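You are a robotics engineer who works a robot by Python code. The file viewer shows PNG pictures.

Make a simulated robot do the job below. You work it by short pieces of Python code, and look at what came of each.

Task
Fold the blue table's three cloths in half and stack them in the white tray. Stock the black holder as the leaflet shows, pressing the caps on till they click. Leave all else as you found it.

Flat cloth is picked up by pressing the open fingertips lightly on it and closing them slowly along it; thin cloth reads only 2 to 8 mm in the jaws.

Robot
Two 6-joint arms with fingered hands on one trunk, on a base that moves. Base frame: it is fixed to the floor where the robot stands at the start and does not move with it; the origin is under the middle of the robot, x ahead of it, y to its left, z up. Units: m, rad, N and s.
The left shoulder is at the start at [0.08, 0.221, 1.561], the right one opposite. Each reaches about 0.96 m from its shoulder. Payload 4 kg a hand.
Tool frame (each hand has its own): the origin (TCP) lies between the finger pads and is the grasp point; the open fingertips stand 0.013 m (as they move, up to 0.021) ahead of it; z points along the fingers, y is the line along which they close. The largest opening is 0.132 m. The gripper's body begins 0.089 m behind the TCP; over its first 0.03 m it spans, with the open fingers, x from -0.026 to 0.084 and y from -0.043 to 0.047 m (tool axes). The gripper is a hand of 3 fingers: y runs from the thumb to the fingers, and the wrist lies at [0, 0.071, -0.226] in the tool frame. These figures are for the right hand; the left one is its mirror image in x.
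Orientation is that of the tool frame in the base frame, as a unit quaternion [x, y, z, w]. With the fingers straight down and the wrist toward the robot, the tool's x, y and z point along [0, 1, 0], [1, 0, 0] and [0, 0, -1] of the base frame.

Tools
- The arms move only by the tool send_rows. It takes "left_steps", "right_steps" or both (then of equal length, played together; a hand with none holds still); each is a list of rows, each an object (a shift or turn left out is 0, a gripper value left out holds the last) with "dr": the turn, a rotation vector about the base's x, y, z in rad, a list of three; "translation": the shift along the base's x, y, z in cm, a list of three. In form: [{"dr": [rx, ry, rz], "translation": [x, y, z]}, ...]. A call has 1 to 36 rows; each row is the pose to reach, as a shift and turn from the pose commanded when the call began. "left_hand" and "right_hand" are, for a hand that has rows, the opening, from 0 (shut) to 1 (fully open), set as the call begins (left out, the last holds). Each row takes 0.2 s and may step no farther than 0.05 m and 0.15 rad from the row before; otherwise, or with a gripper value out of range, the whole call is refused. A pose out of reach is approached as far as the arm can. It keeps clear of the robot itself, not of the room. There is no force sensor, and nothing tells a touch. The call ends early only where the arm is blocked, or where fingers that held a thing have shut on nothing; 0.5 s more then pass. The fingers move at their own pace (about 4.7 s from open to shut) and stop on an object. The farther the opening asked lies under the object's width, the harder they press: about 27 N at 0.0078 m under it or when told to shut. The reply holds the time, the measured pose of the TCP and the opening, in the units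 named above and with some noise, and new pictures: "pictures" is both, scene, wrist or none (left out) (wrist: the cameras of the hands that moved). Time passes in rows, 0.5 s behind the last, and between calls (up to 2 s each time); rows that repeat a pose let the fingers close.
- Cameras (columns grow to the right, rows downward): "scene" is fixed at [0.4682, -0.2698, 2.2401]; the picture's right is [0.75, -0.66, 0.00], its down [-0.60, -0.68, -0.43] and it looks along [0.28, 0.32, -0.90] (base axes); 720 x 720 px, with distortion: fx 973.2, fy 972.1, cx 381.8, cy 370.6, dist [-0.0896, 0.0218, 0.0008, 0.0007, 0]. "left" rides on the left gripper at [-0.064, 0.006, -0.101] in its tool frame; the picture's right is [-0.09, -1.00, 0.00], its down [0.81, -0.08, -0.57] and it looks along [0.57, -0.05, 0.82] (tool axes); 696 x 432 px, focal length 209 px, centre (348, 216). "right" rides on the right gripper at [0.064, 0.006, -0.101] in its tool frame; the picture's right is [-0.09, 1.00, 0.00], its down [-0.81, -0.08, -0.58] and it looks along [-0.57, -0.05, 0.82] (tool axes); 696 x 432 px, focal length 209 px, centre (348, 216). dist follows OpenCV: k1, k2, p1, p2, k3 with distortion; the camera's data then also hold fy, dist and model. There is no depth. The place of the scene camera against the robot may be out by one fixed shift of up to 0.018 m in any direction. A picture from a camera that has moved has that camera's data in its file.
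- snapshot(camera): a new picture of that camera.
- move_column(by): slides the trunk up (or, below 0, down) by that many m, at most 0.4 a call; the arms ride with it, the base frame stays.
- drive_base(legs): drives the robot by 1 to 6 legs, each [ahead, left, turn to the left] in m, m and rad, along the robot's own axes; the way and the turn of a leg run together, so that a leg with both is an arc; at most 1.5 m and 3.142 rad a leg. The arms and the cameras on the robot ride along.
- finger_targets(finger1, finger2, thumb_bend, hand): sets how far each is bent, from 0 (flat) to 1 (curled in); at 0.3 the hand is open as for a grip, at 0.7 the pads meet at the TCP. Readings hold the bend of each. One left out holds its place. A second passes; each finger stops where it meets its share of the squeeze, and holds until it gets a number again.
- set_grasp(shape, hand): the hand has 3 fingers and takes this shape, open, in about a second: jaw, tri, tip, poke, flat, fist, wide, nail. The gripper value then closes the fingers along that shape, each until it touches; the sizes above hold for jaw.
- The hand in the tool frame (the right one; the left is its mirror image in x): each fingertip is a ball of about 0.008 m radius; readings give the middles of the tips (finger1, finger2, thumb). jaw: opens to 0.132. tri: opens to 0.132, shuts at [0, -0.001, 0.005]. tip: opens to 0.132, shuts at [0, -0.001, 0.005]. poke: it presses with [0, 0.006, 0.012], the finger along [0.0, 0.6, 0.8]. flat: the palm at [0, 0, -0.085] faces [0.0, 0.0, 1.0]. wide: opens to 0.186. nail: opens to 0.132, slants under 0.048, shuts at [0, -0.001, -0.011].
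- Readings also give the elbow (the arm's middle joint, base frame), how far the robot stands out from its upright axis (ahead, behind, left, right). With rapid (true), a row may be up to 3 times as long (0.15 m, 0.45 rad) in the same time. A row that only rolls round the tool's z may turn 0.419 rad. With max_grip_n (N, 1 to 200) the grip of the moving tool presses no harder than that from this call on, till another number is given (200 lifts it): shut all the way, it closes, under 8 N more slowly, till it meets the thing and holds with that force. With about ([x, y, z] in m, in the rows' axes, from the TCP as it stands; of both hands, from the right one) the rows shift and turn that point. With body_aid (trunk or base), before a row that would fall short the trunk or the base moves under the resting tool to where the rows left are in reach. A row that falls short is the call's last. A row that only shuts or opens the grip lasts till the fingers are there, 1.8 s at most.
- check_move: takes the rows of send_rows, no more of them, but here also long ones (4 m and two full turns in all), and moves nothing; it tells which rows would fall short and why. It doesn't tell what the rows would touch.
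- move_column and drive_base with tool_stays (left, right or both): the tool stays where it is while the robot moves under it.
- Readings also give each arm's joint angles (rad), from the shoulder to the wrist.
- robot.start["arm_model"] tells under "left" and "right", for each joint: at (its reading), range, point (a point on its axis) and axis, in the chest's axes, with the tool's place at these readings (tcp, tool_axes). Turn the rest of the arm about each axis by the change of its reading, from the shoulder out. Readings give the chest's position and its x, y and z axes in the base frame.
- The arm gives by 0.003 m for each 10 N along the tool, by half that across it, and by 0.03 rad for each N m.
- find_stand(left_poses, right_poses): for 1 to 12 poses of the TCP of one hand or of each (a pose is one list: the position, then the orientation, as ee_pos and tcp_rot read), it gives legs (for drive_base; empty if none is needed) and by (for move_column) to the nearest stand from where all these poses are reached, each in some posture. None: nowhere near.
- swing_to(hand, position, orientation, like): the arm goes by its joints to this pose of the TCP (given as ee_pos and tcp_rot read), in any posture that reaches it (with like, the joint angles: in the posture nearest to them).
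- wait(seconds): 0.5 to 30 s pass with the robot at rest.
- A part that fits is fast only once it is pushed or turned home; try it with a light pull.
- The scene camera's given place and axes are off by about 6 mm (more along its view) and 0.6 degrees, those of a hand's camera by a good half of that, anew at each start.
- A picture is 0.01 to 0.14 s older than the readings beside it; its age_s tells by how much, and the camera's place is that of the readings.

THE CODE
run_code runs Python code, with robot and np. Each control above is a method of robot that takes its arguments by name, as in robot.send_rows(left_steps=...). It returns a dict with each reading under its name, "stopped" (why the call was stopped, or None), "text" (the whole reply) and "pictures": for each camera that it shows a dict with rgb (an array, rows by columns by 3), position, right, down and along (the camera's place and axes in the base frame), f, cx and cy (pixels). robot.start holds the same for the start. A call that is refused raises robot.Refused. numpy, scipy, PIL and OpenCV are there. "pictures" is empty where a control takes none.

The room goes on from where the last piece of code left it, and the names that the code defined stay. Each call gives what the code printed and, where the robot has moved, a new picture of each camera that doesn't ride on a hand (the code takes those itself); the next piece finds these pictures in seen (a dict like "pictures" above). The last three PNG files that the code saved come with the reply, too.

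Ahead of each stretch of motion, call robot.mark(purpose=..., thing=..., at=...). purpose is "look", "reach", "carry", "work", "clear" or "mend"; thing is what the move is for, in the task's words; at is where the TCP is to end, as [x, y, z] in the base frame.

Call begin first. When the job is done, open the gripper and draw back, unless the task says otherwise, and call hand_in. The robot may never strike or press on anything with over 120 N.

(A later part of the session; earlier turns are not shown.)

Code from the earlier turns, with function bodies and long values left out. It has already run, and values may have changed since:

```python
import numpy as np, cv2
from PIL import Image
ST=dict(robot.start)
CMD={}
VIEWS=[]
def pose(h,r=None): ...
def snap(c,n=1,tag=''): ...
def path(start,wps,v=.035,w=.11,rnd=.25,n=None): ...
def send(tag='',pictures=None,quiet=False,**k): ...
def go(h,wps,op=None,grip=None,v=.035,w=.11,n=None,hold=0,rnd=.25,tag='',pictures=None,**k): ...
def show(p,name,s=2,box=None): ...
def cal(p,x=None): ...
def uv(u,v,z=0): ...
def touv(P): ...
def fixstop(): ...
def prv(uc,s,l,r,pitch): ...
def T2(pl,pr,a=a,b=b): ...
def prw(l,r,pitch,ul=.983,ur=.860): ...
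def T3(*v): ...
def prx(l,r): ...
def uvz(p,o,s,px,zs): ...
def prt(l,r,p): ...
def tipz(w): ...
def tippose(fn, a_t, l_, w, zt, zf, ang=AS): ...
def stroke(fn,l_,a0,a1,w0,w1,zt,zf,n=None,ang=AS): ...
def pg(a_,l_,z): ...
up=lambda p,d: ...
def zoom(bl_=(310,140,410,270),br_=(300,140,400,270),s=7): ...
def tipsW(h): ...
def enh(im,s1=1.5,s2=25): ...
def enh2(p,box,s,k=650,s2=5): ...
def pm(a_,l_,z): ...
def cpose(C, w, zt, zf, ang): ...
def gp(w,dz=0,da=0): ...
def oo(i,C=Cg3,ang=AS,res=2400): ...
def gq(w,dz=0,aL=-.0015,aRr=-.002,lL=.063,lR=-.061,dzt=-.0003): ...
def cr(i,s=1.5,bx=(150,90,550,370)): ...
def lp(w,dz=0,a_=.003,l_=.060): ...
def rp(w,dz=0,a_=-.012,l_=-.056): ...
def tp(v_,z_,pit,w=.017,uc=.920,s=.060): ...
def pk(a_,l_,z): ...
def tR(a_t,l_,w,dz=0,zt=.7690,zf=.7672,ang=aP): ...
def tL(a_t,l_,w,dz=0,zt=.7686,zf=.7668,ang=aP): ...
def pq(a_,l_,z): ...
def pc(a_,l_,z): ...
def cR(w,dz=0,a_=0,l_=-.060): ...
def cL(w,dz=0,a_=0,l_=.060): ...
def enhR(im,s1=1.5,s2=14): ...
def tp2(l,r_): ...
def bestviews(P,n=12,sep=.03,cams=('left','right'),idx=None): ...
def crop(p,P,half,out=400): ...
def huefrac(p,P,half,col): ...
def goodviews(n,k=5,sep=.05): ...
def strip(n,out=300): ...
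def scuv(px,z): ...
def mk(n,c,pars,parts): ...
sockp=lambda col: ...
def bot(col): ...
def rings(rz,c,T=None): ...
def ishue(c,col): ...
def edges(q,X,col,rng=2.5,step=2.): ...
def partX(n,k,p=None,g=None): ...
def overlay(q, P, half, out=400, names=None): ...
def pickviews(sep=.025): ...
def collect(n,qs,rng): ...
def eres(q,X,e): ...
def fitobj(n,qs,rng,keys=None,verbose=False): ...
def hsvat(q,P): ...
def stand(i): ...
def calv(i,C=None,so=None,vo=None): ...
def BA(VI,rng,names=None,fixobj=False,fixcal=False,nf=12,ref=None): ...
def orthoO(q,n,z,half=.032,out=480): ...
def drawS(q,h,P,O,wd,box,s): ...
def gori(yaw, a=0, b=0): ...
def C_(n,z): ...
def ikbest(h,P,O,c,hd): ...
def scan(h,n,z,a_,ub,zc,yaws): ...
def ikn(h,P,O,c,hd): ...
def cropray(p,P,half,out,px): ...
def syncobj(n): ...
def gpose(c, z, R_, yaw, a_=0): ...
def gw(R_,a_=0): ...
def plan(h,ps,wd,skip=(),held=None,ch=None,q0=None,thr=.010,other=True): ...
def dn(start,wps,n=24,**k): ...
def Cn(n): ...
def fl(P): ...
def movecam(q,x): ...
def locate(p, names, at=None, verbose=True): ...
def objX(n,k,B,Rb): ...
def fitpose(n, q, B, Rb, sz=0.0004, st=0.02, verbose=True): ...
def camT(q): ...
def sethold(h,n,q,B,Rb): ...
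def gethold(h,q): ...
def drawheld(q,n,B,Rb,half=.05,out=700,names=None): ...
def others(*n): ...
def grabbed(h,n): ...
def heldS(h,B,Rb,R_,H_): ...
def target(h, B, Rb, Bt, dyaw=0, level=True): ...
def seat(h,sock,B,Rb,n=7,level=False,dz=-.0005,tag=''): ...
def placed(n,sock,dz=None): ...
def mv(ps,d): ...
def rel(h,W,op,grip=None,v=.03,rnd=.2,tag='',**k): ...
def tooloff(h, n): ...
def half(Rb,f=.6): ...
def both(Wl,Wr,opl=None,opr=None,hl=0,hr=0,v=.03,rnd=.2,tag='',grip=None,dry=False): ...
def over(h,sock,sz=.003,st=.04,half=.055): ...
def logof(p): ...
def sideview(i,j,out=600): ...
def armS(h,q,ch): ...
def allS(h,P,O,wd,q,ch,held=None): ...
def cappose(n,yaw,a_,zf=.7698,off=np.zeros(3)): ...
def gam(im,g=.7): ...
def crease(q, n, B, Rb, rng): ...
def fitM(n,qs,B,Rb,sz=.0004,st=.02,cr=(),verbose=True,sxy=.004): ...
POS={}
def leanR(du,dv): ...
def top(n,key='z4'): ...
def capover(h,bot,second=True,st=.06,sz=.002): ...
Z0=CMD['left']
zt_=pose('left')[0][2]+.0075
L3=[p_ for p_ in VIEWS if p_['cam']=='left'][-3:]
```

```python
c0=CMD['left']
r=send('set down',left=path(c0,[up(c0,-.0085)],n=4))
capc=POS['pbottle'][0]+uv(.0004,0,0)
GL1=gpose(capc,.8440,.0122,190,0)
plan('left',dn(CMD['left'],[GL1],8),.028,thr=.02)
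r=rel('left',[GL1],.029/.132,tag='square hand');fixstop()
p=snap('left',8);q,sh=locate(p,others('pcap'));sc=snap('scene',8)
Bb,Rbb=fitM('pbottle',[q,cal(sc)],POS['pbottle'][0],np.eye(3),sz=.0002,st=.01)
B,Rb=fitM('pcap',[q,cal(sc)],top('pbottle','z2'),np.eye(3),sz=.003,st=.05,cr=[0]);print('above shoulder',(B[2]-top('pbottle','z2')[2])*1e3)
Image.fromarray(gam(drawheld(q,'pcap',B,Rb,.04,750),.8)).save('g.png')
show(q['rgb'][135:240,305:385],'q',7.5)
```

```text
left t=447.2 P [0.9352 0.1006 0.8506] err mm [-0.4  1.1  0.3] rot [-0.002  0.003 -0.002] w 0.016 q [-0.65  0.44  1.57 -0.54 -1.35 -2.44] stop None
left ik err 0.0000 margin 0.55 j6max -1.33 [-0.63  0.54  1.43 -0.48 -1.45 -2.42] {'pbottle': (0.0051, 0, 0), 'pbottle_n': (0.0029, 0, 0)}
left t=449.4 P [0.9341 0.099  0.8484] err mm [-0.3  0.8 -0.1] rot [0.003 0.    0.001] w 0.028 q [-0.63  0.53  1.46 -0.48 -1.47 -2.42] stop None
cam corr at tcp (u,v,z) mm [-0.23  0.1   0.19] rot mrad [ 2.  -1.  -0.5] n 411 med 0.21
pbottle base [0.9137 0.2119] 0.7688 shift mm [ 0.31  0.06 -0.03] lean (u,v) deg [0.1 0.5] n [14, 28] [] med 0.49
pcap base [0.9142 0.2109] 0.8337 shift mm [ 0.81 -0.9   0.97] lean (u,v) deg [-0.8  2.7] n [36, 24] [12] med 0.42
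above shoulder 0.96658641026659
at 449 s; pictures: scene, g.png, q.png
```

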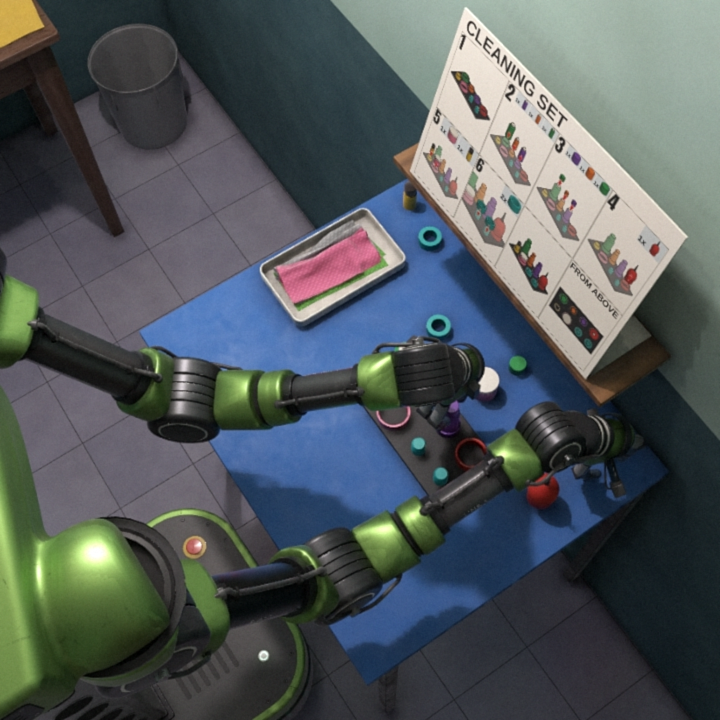

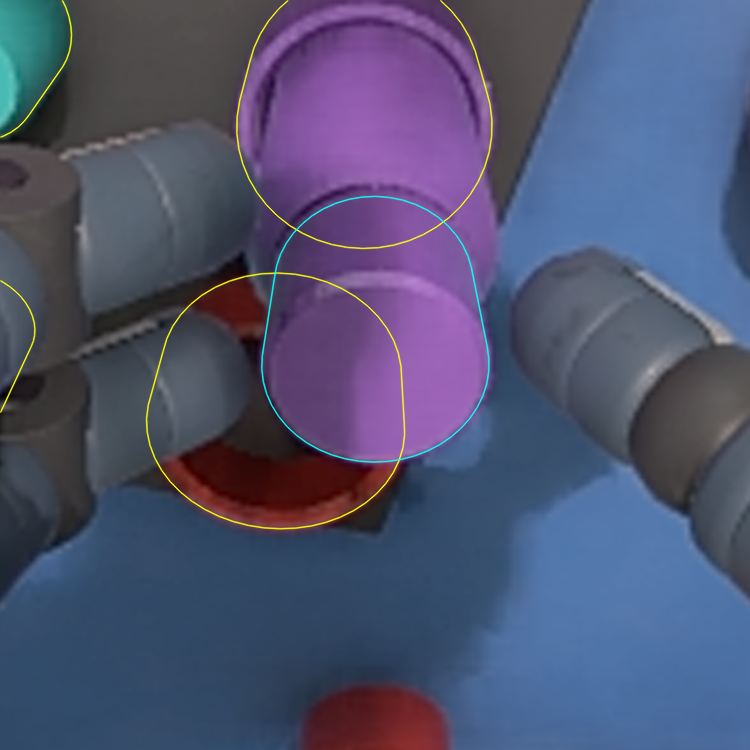

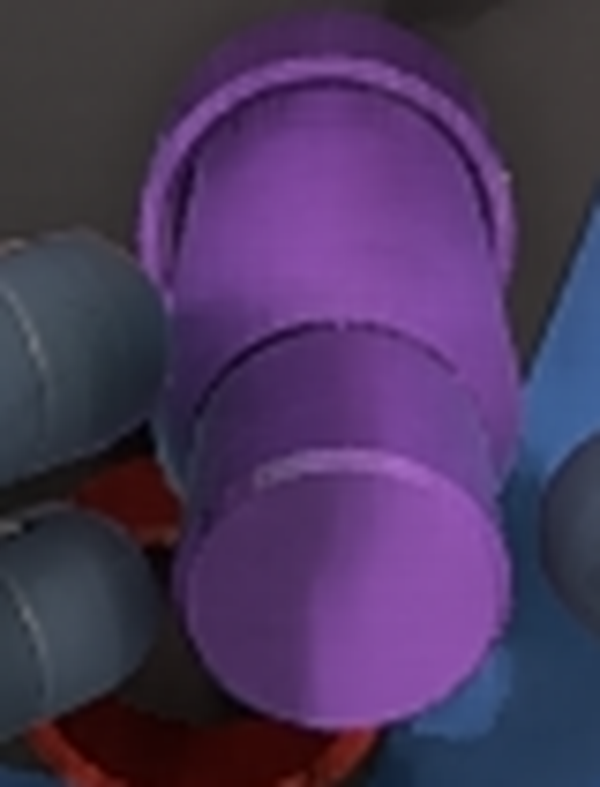

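```python
QF=q
r=go('left',[CMD['left']],op=0,grip=5,n=1,tag='pinch light');print(ST['left_fingertips'])
p1=snap('left',3)
r=send('pull cap 3',left=path(CMD['left'],[up(CMD['left'],.009)],n=4))
p2=snap('left',3);q,sh=locate(p2,others('pcap'));B2,Rb2=fitM('pcap',[q],B+[0,0,.009],Rb,sz=.004,st=.05,cr=[0])
show(np.hstack([p_['rgb'][135:240,305:385] for p_ in (QF,p1,p2)]),'q',7.5)
```

```text
left t=450.9 P [0.9343 0.099  0.8484] err mm [-0.1  0.8 -0.1] rot [0.003 0.    0.001] w 0.016 q [-0.63  0.53  1.46 -0.48 -1.47 -2.42] stop None
[[-0.0115, 0.016, 0.0049], [0.0122, 0.0181, 0.0048], [0.0001, -0.0175, 0.0039]]
left t=451.9 P [0.9337 0.0991 0.8563] err mm [-0.7  0.9 -1.2] rot [0.003 0.    0.001] w 0.016 q [-0.63  0.53  1.47 -0.48 -1.48 -2.43] stop None
cam corr at tcp (u,v,z) mm [-0.17  0.02  0.12] rot mrad [ 1.8 -0.1 -0.3] n 376 med 0.2
pcap base [0.9117 0.2123] 0.8434 shift mm [-2.5   1.35  0.69] lean (u,v) deg [-1.3 -0.5] n [42] [12] med 0.41
at 452 s; pictures: scene, q.png
```

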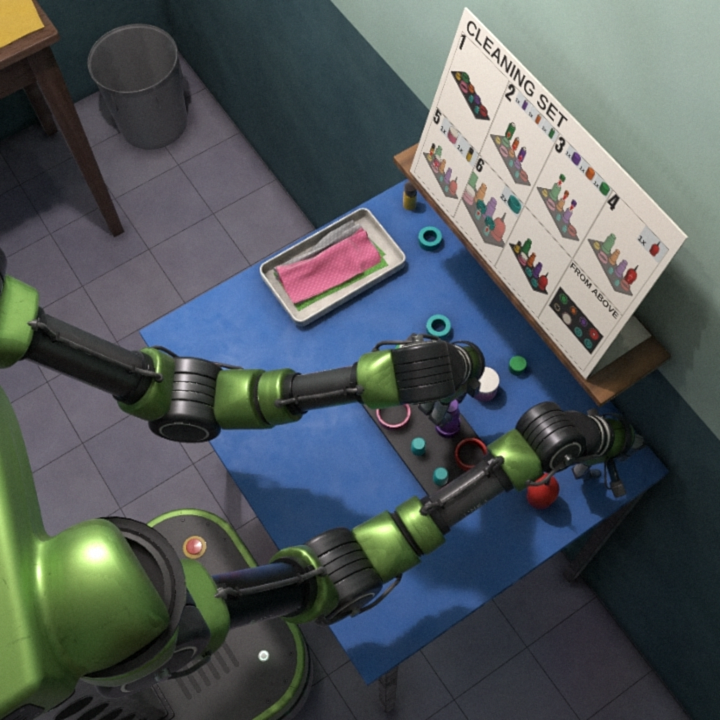

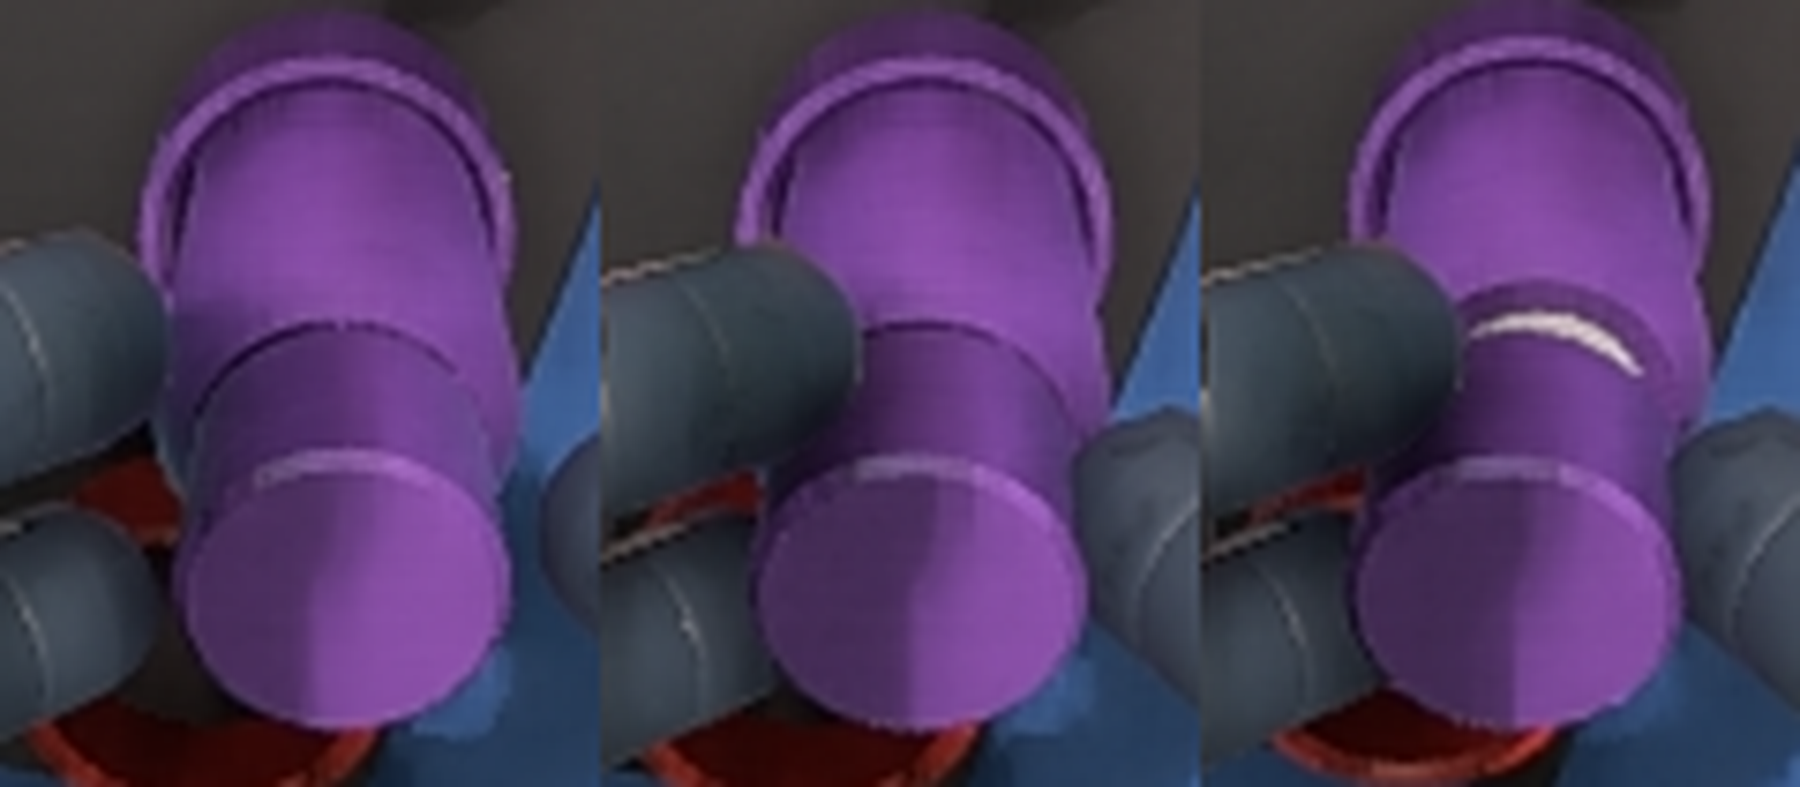

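```python
sethold('left','pcap',q,B2,Rb2);POS['pbottle']=(Bb,np.eye(3))
robot.mark(purpose='work',thing='purple cap',at=fl(CMD['left'][0]-[0,0,.011]))
T0=target('left',B2,Rb2,top('pbottle')+[0,0,.0025],0,False)
r=go('left',[T0],op=0,grip=24,n=4,tag='cap clear');print(ST['left_fingertips'])
qs,B,Rb=capover('left','pbottle',second=False,sz=.002)
```

```text
left t=452.9 P [0.9355 0.0983 0.863 ] err mm [-0.9  0.7 -1. ] rot [0.003 0.    0.001] w 0.0156 q [-0.63  0.54  1.47 -0.48 -1.49 -2.44] stop None
[[-0.0117, 0.0143, 0.0051], [0.0122, 0.0166, 0.0054], [0.0001, -0.0148, 0.0035]]
cam corr at tcp (u,v,z) mm [-0.06 -0.05  0.31] rot mrad [ 1.9  0.7 -0.4] n 366 med 0.19
predicted off mm [-0.06 -0.14] z 0.8503 lean [-1.2 -0.5]
pcap base [0.9129 0.2111] 0.8507 shift mm [-0.7  -0.62  0.42] lean (u,v) deg [-2.3  0.3] n [43] [12] med 0.5
off mm [-0.76 -0.76] above shoulder mm 18.0
at 453 s; pictures: scene, g.png
```

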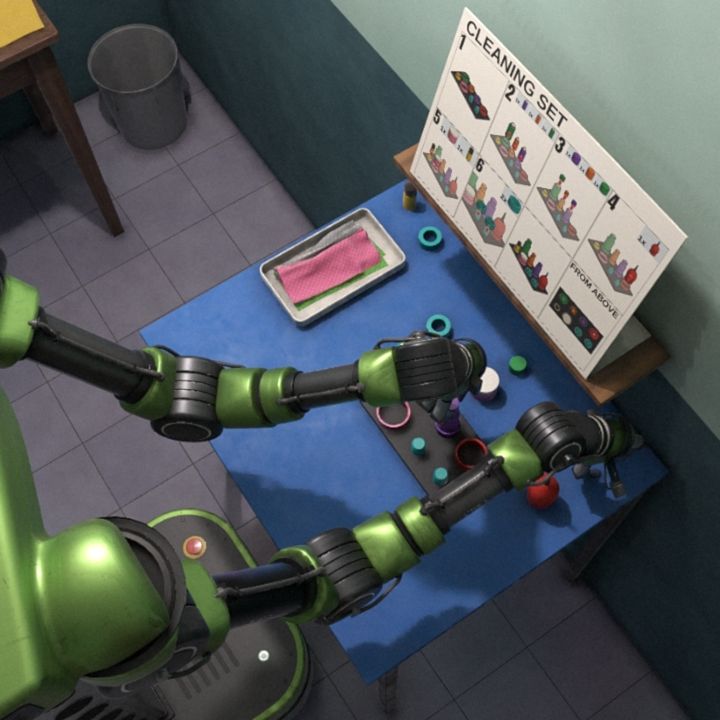

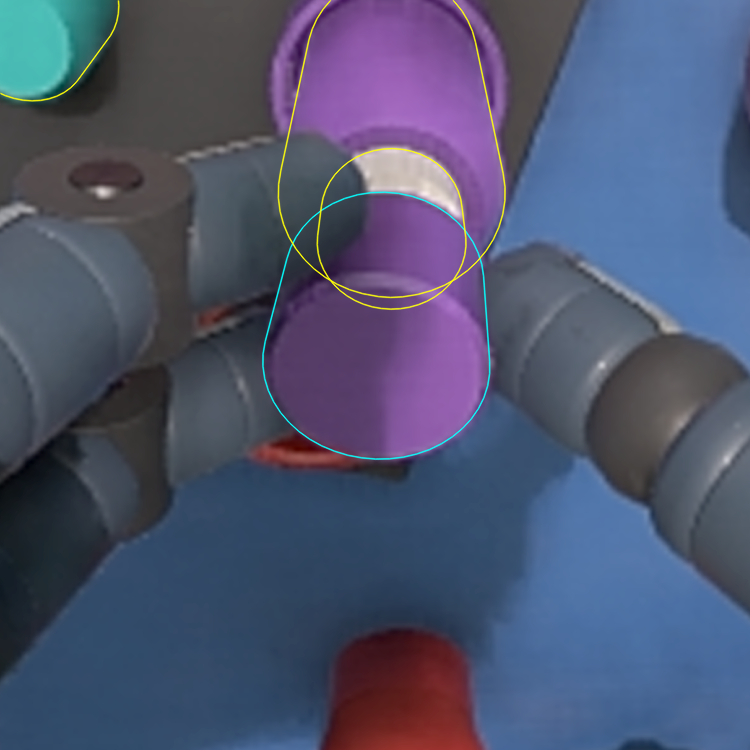

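```python
T1=target('left',B,leanR(-1.2,0),top('pbottle','z2')+uv(-.0003,0,0),0,True);T0=(np.r_[T1[0][:2],CMD['left'][0][2]-.002],T1[1])
r=send('cap down',left=[T0]+path(T0,[T1],n=5));S1=snap('left',4)
r=send('press cap',left=path(T1,[up(T1,-.019)],n=7));print(ST['left_fingertips']);S2=snap('left',4)
def capz(p,n,bot,z0=0.,cr=[0]):
    q,sh=locate(p,others(n),verbose=False);B,Rb=fitM(n,[q],top(bot,'z2')+[0,0,z0],np.eye(3),sz=.003,st=.01,cr=cr,verbose=False)
    print('cap off',((touv(B)-touv(POS[bot][0]))*1e3).round(2),'above shoulder',((B[2]-top(bot,'z2')[2])*1e3).round(2),'tcp z',p['tool'][0][2]);return q,B,Rb
for p_ in(QF,S1,S2): capz(VIEWS[[i for i,v_ in enumerate(VIEWS) if v_['rgb'] is p_['rgb']][0]],'pcap','pbottle')
show(np.hstack([p_['rgb'][135:240,305:385] for p_ in (QF,S1,S2)]),'q',7.5)
```

```text
left t=454.4 P [0.9371 0.0986 0.847 ] err mm [-0.1  0.4  1. ] rot [0.003 0.002 0.001] w 0.016 q [-0.62  0.55  1.43 -0.47 -1.47 -2.43] stop None
left t=455.9 P [0.9371 0.0983 0.844 ] err mm [-0.1  0.1 17. ] rot [-0.006 -0.001  0.001] w 0.0188 q [-0.62  0.55  1.41 -0.46 -1.45 -2.42] stop None
[[-0.012, 0.0141, 0.0031], [0.0122, 0.0166, 0.0054], [0.0004, -0.0142, 0.0021]]
cap off [0.05 0.61] above shoulder 2.25 tcp z 0.8484
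cap off [ 0.26 -0.86] above shoulder 1.58 tcp z 0.847
cap off [ 0.36 -1.32] above shoulder 0.8 tcp z 0.844
at 456 s; pictures: scene, q.png
```

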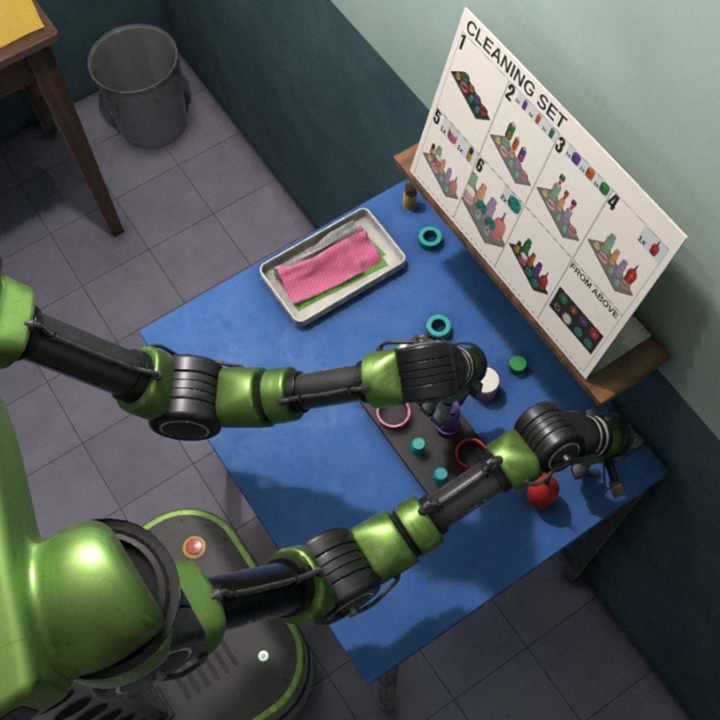

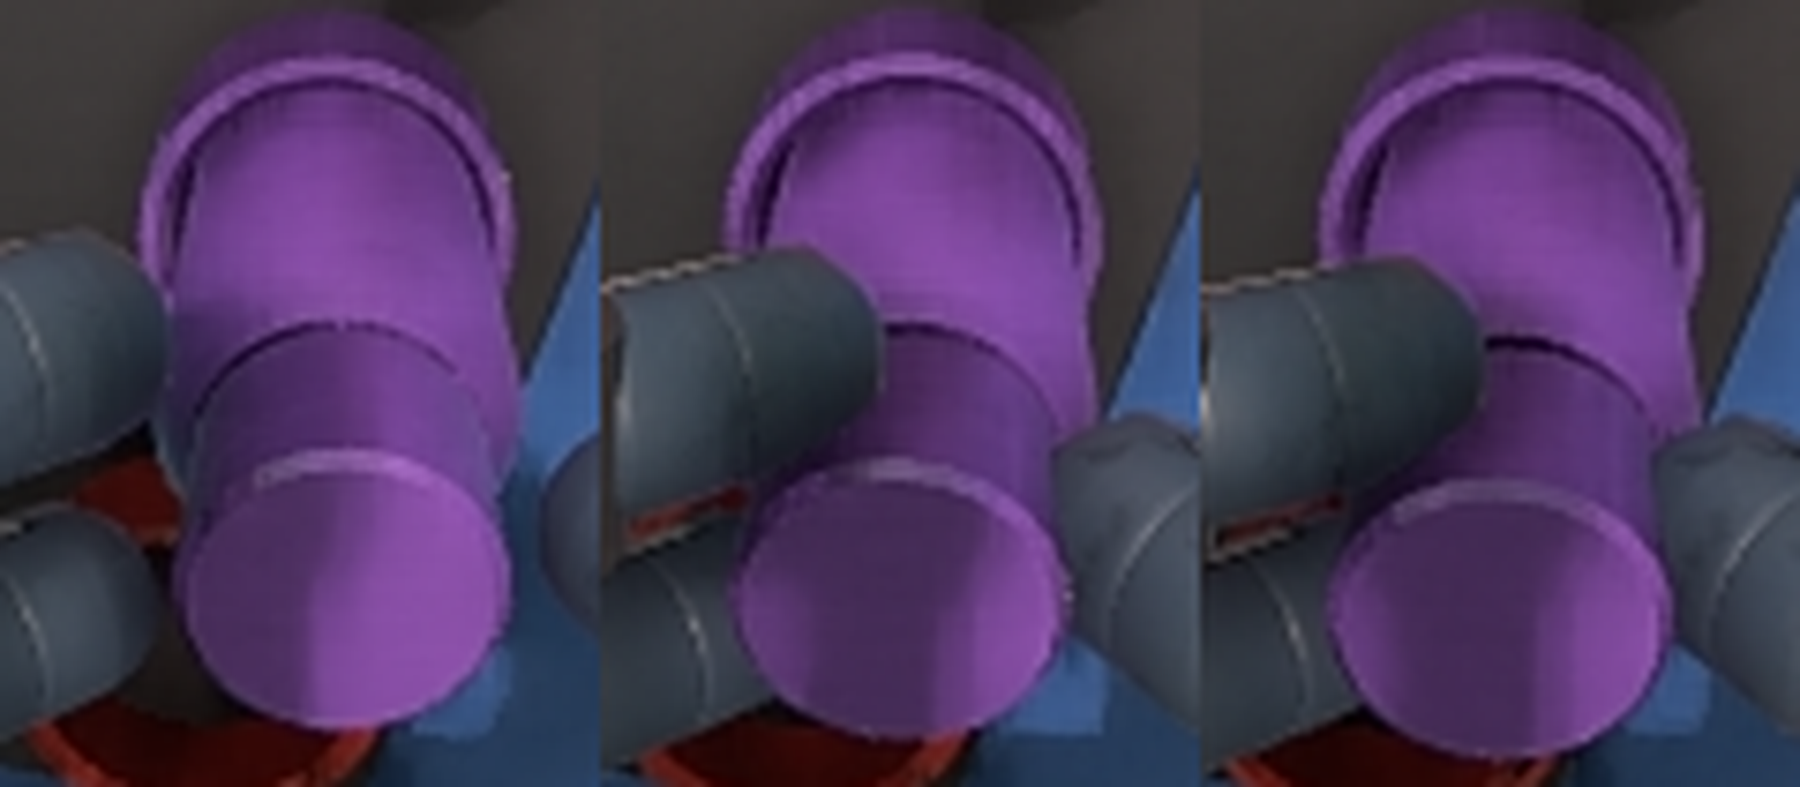

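```python
T2=(np.r_[T1[0][:2],.8450],T1[1])
r=send('ease',left=path(CMD['left'],[T2],n=4));S3=snap('left',4)
r=send('pull',left=[T2]+path(T2,[up(T2,.011)],n=4),left_hand=0,max_grip_n=5);S4=snap('left',4);print(ST['left_fingertips'])
capz(S3,'pcap','pbottle');capz(S4,'pcap','pbottle',.009)
show(np.hstack([p_['rgb'][135:240,305:385] for p_ in (S2,S3,S4)]),'q',7.5)
```

```text
left t=457.0 P [0.9375 0.0985 0.8459] err mm [0.3 0.3 0.9] rot [-0.     0.005  0.001] w 0.0176 q [-0.62  0.55  1.42 -0.46 -1.47 -2.43] stop None
left t=458.5 P [0.9367 0.0986 0.8553] err mm [-0.5  0.4 -0.7] rot [0.003 0.002 0.001] w 0.0144 q [-0.62  0.55  1.44 -0.47 -1.49 -2.44] stop None
[[-0.0113, 0.0152, 0.0046], [0.0123, 0.0173, 0.0061], [0.0002, -0.0163, 0.0039]]
cap off [ 0.31 -1.09] above shoulder 1.33 tcp z 0.8459
cap off [ 0.6  -0.51] above shoulder 9.07 tcp z 0.8553
at 458 s; pictures: scene, q.png
```

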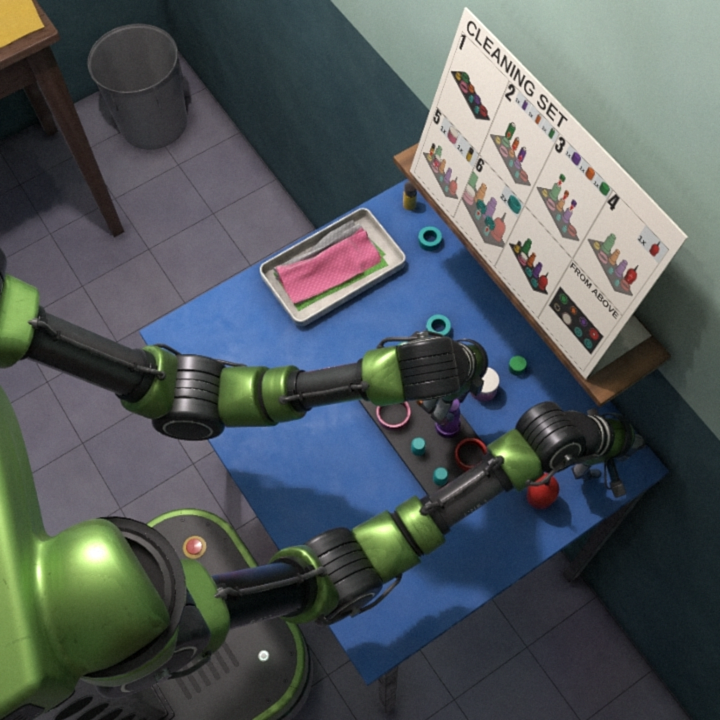

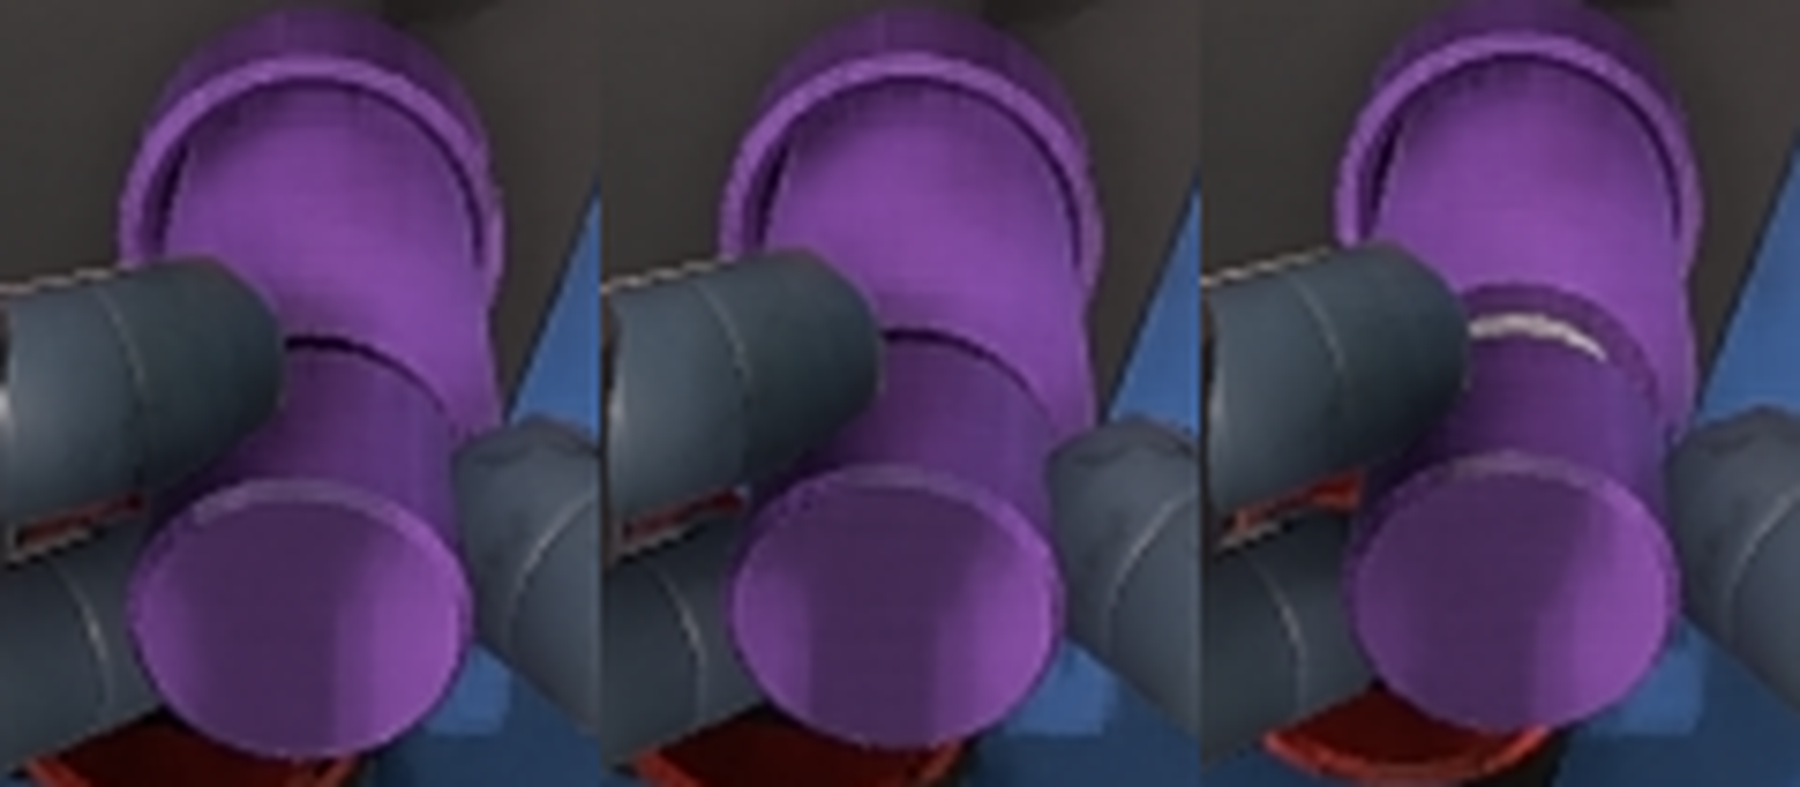

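```python
c0=CMD['left']
r=send('cap clear',left=path(c0,[up(c0,.0085)],n=3));qq,_=locate(snap('left',4),others('pcap'),verbose=False)
B,Rb=fitM('pcap',[qq],top('pbottle','z2')+[0,0,.0175],np.eye(3),sz=.001,st=.03,cr=[0]);print('off',((touv(B)-touv(POS['pbottle'][0]))*1e3).round(2))
d=(POS['pbottle'][0]-B)*[.7,.7,0];T1=mv(c0,d+[0,0,-.0085]);T0=(np.r_[T1[0][:2],CMD['left'][0][2]-.002],T1[1])
r=send('cap down',left=[T0]+path(T0,[T1],n=4))
def presspose(c,ztop,yaw):
    O=gori(yaw,-3);P=np.array([c[0],c[1],0])-O@np.array([0,.003,.012]);P[2]=ztop+.0077+.0047;return P,O
ZC=top('pbottle','z2')[2]+.0205;PP=presspose(POS['pbottle'][0]+uv(.0004,0,0),ZC,190)
r=rel('left',[up(PP,.003)],.026/.132,grip=200,tag='off cap');fixstop()
S5=snap('left',6);capz(S5,'pcap','pbottle')
r=go('left',[up(PP,.003)],op=0,n=1,tag='shut');print(ST['left_fingertips']);S6=snap('left',4)
show(np.hstack([p_['rgb'][125:240,295:395] for p_ in (S5,S6)]),'q',7.5)
```

```text
left t=459.4 P [0.9368 0.0991 0.8633] err mm [-0.4  0.9 -1.2] rot [0.003 0.002 0.001] w 0.0148 q [-0.62  0.56  1.46 -0.46 -1.51 -2.44] stop None
pcap base [0.9142 0.2122] 0.8503 shift mm [0.49 0.29 0.05] lean (u,v) deg [0.7 0.3] n [48] [13] med 0.47
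off [0.49 0.29]
left t=461.0 P [0.9363 0.0988 0.8472] err mm [-0.5  0.7 -0.3] rot [-0.     0.002  0.001] w 0.0156 q [-0.62  0.54  1.43 -0.47 -1.47 -2.43] stop None
left t=462.7 P [0.9366 0.0989 0.8676] err mm [-0.2  0.6 -1. ] rot [-0.    -0.     0.001] w 0.0264 q [-0.61  0.57  1.45 -0.44 -1.53 -2.45] stop None
cap off [ 0.24 -0.08] above shoulder 2.49 tcp z 0.8676
left t=464.4 P [0.9366 0.0989 0.8676] err mm [-0.2  0.6 -1. ] rot [-0.001  0.001  0.001] w 0.0048 q [-0.61  0.57  1.45 -0.44 -1.53 -2.45] stop None
[[-0.0123, 0.0112, 0.0062], [0.0116, 0.0118, 0.0065], [-0.0002, -0.0111, 0.0045]]
at 464 s; pictures: scene, q.png
```

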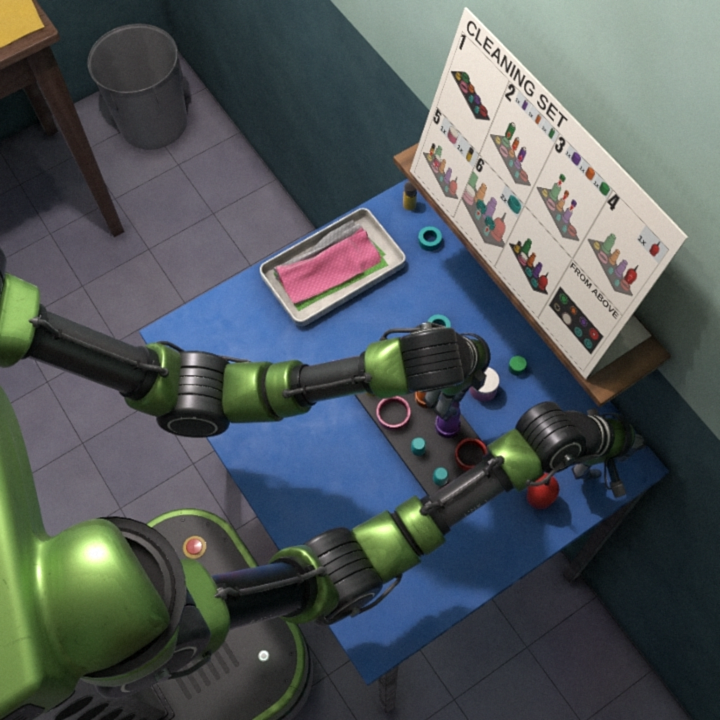

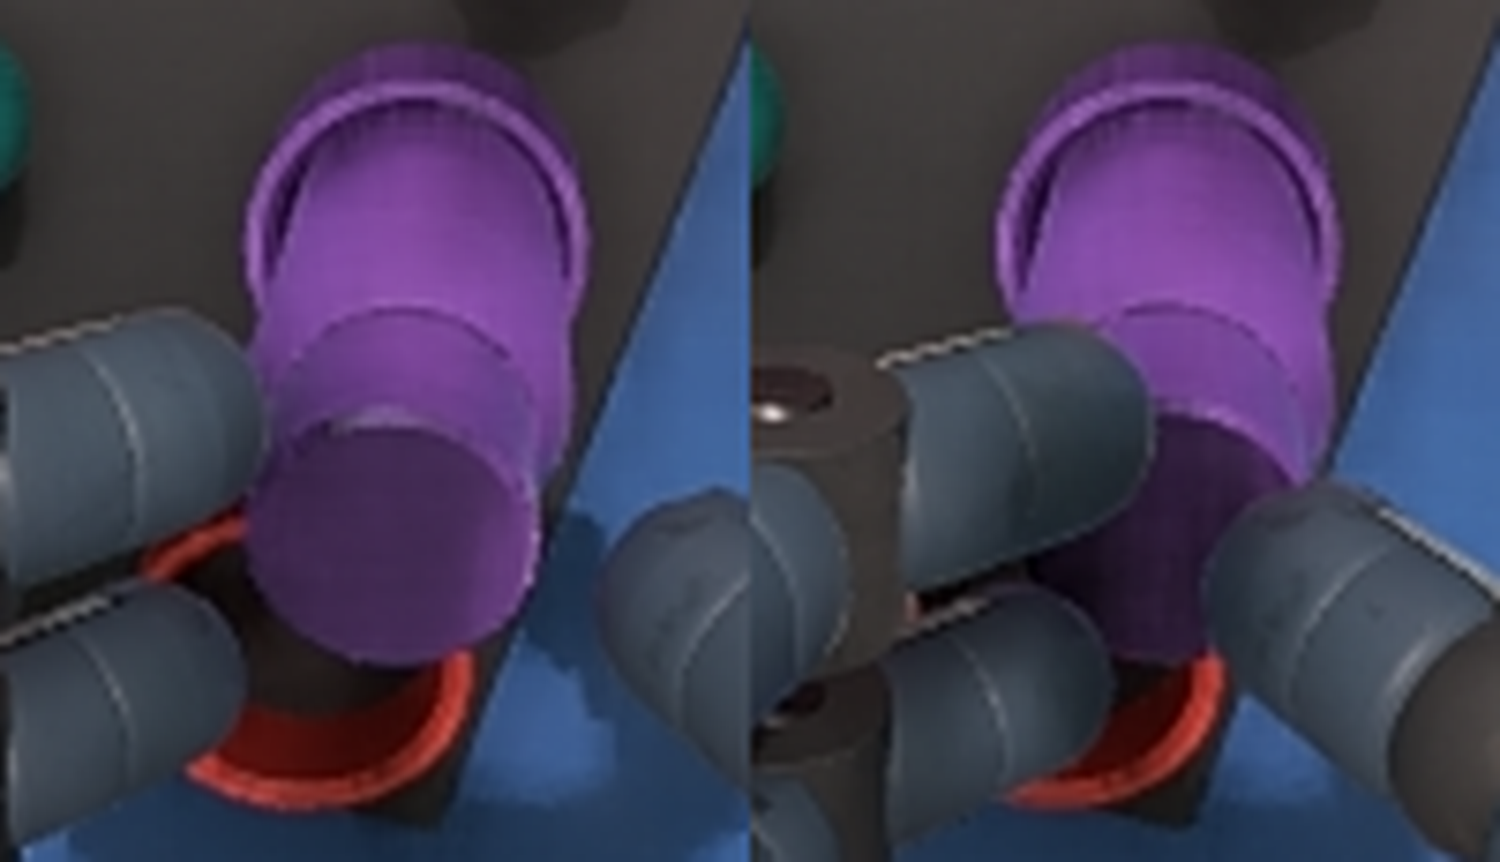

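```python
r=send('top press',left=path(CMD['left'],[up(PP,-.020)],n=8)+[up(PP,-.020)]);print(ST['left_fingertips'],ST['left_bend']);S7=snap('left',4)
show(np.hstack([p_['rgb'][125:240,295:395] for p_ in (S6,S7)]),'q',7.5)
```

```text
left t=466.3 P [0.9372 0.0988 0.8641] err mm [ 0.4  0.5 18.5] rot [-0.011 -0.006  0.001] w 0.008 q [-0.61  0.57  1.43 -0.43 -1.5  -2.44] stop None
[[-0.0118, 0.0122, 0.0068], [0.0116, 0.0143, 0.0056], [0.0001, -0.009, 0.0015]] [0.67, 0.65, 0.68]
at 466 s; pictures: scene, q.png
```

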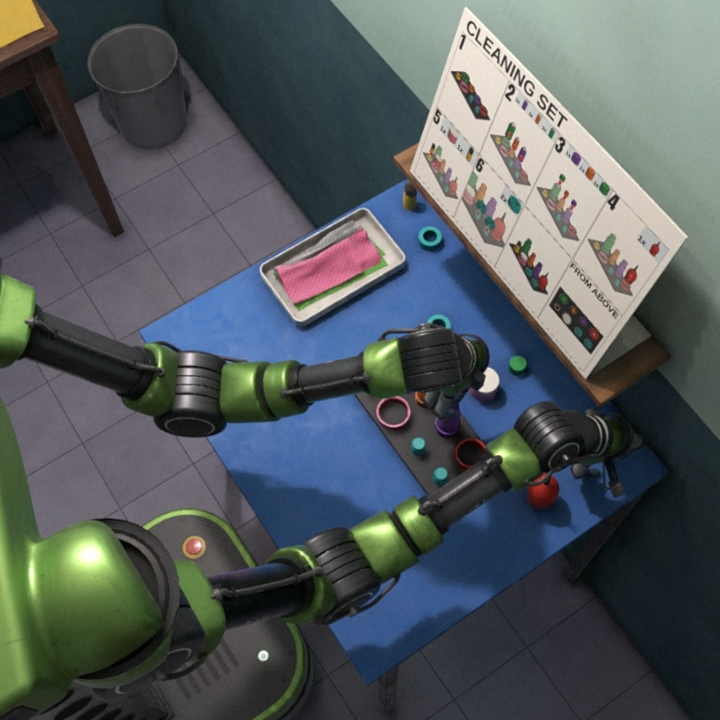

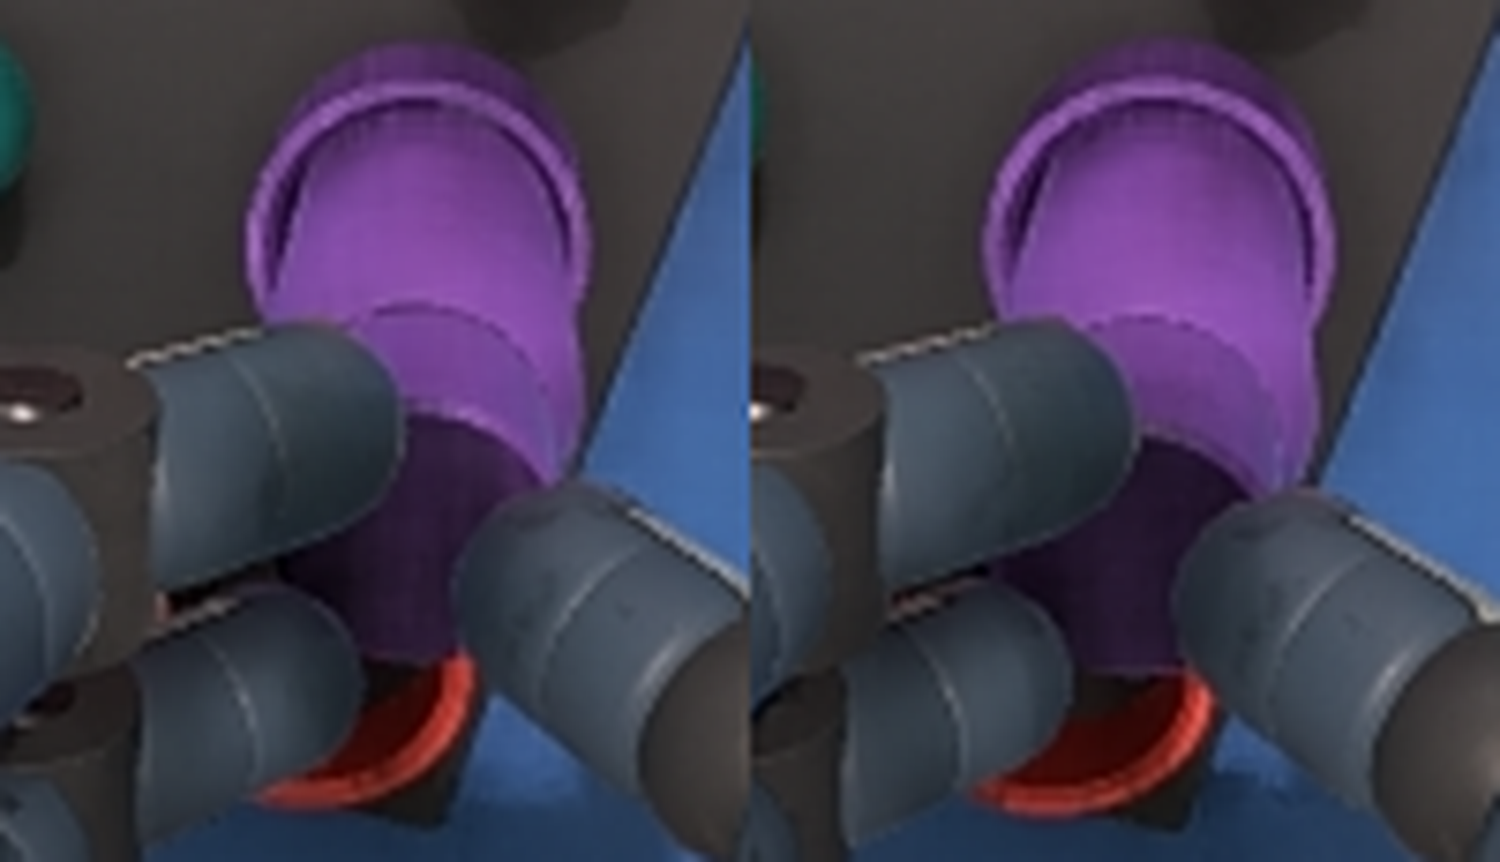

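```python
r=send('lift off',left=path(CMD['left'],[up(PP,.004)],n=4))
r=go('left',[up(PP,.003)],op=.026/.132,n=1,tag='open');r=go('left',[up(PP,.003)],n=1) if ST['left_width']<.024 else r;fixstop()
S8=snap('left',6);capz(S5,'pcap','pbottle');capz(S8,'pcap','pbottle')
show(np.hstack([p_['rgb'][125:240,295:395] for p_ in (S5,S8)]),'q',7.5)
```

```text
left t=467.7 P [0.9367 0.0985 0.869 ] err mm [-0.1  0.2 -0.6] rot [-0.003 -0.     0.001] w 0.0072 q [-0.61  0.57  1.45 -0.44 -1.53 -2.45] stop None
left t=468.5 P [0.9361 0.099  0.8682] err mm [-0.7  0.7 -0.4] rot [-0.003 -0.     0.001] w 0.0256 q [-0.61  0.57  1.45 -0.44 -1.53 -2.45] stop None
cap off [ 0.24 -0.08] above shoulder 2.49 tcp z 0.8676
cap off [-0.4  0.8] above shoulder 2.02 tcp z 0.8682
at 469 s; pictures: scene, q.png
```

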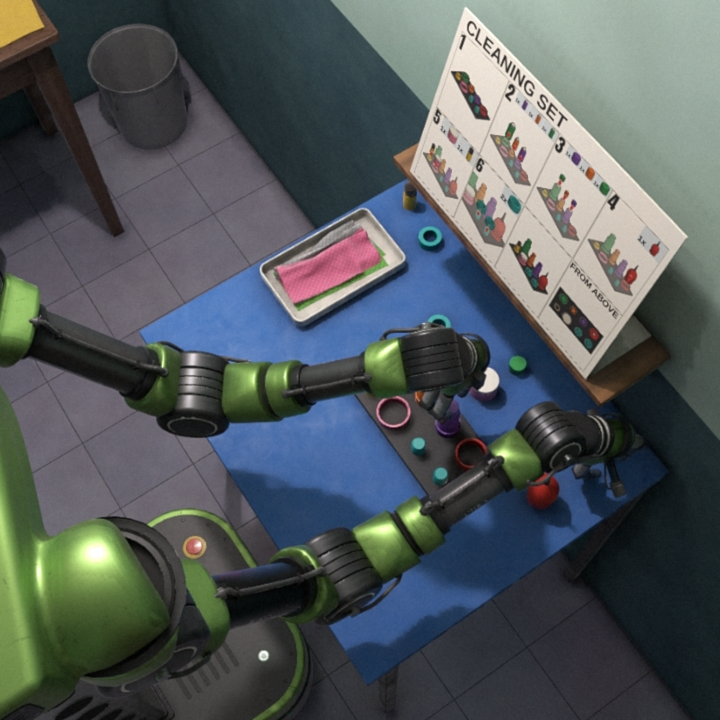

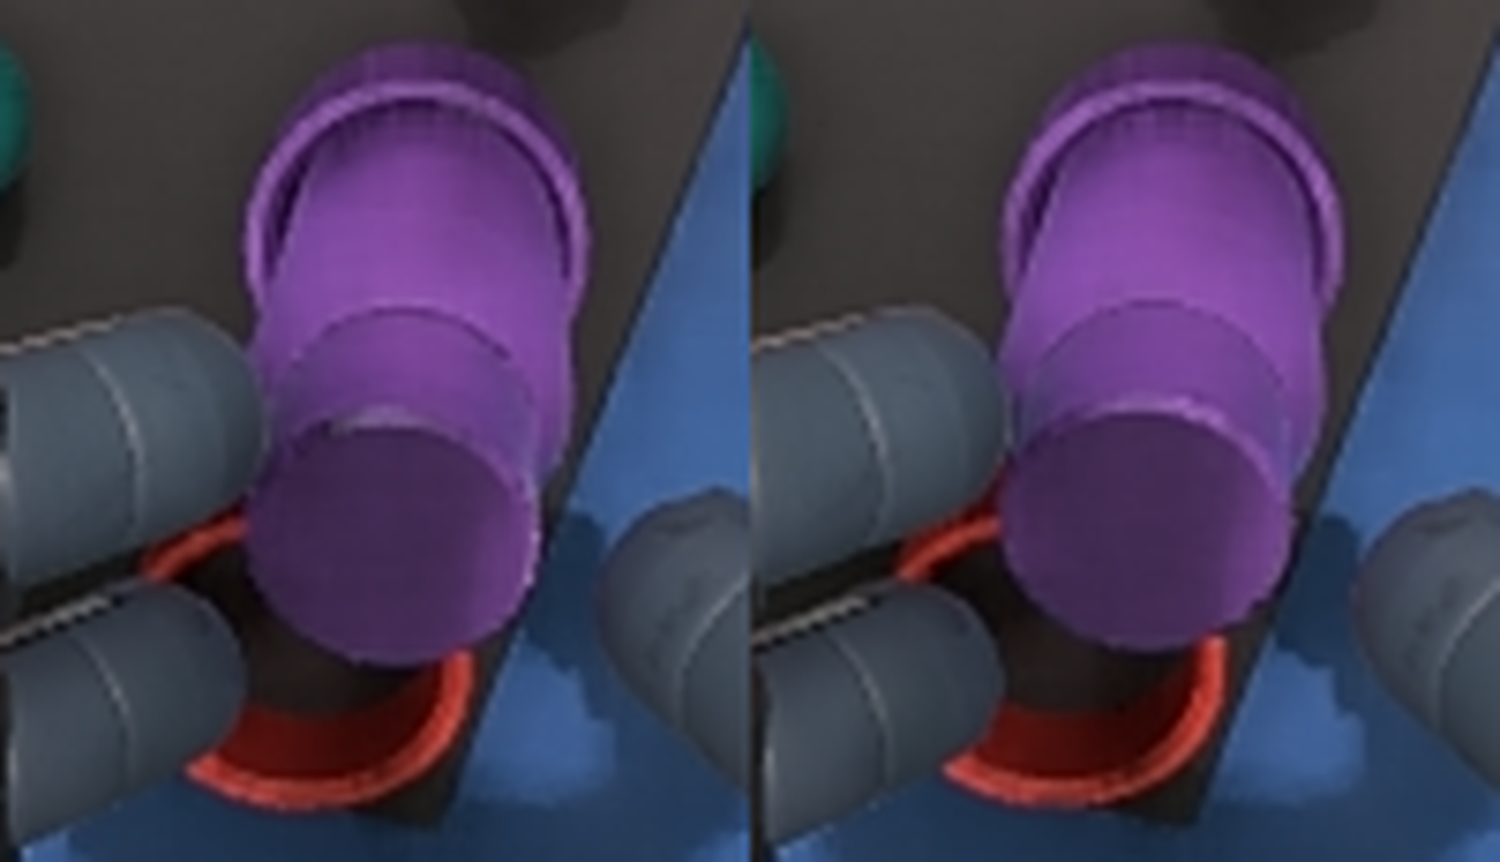

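```python
GL2=gpose(POS['pbottle'][0]+uv(0,.0003,0),.8445,.0122,190,-1)
r=go('left',[GL2],n=4,tag='round cap')
r=go('left',[GL2],op=0,grip=2,n=1,tag='pinch light');print(ST['left_fingertips']);S9=snap('left',3)
r=send('pull',left=path(GL2,[up(GL2,.010)],n=4));S10=snap('left',3);print(ST['left_fingertips'])
capz(S9,'pcap','pbottle');capz(S10,'pcap','pbottle',.005)
show(np.hstack([p_['rgb'][135:240,305:385] for p_ in (S9,S10)]),'q',7.5)
```

```text
left t=470.1 P [0.9341 0.0998 0.8484] err mm [-0.3  1.2 -0.6] rot [0.002 0.004 0.001] w 0.0256 q [-0.62  0.54  1.45 -0.47 -1.48 -2.43] stop None
left t=471.3 P [0.9343 0.0994 0.8481] err mm [-0.1  0.8 -0.9] rot [0.002 0.004 0.001] w 0.0156 q [-0.62  0.54  1.44 -0.47 -1.48 -2.43] stop None
[[-0.0125, 0.0132, 0.0048], [0.0117, 0.0184, 0.0055], [0.0004, -0.0178, 0.0037]]
left t=472.5 P [0.934  0.099  0.8582] err mm [-0.4  0.4 -0.8] rot [-0.001  0.004  0.001] w 0.0152 q [-0.62  0.55  1.46 -0.47 -1.5  -2.44] stop None
[[-0.0125, 0.0132, 0.0048], [0.0117, 0.0184, 0.0055], [0.0004, -0.0178, 0.0037]]
cap off [-0.52 -0.  ] above shoulder 0.99 tcp z 0.8481
cap off [-0.7  -0.87] above shoulder 10.19 tcp z 0.8582
at 473 s; pictures: scene, q.png
```

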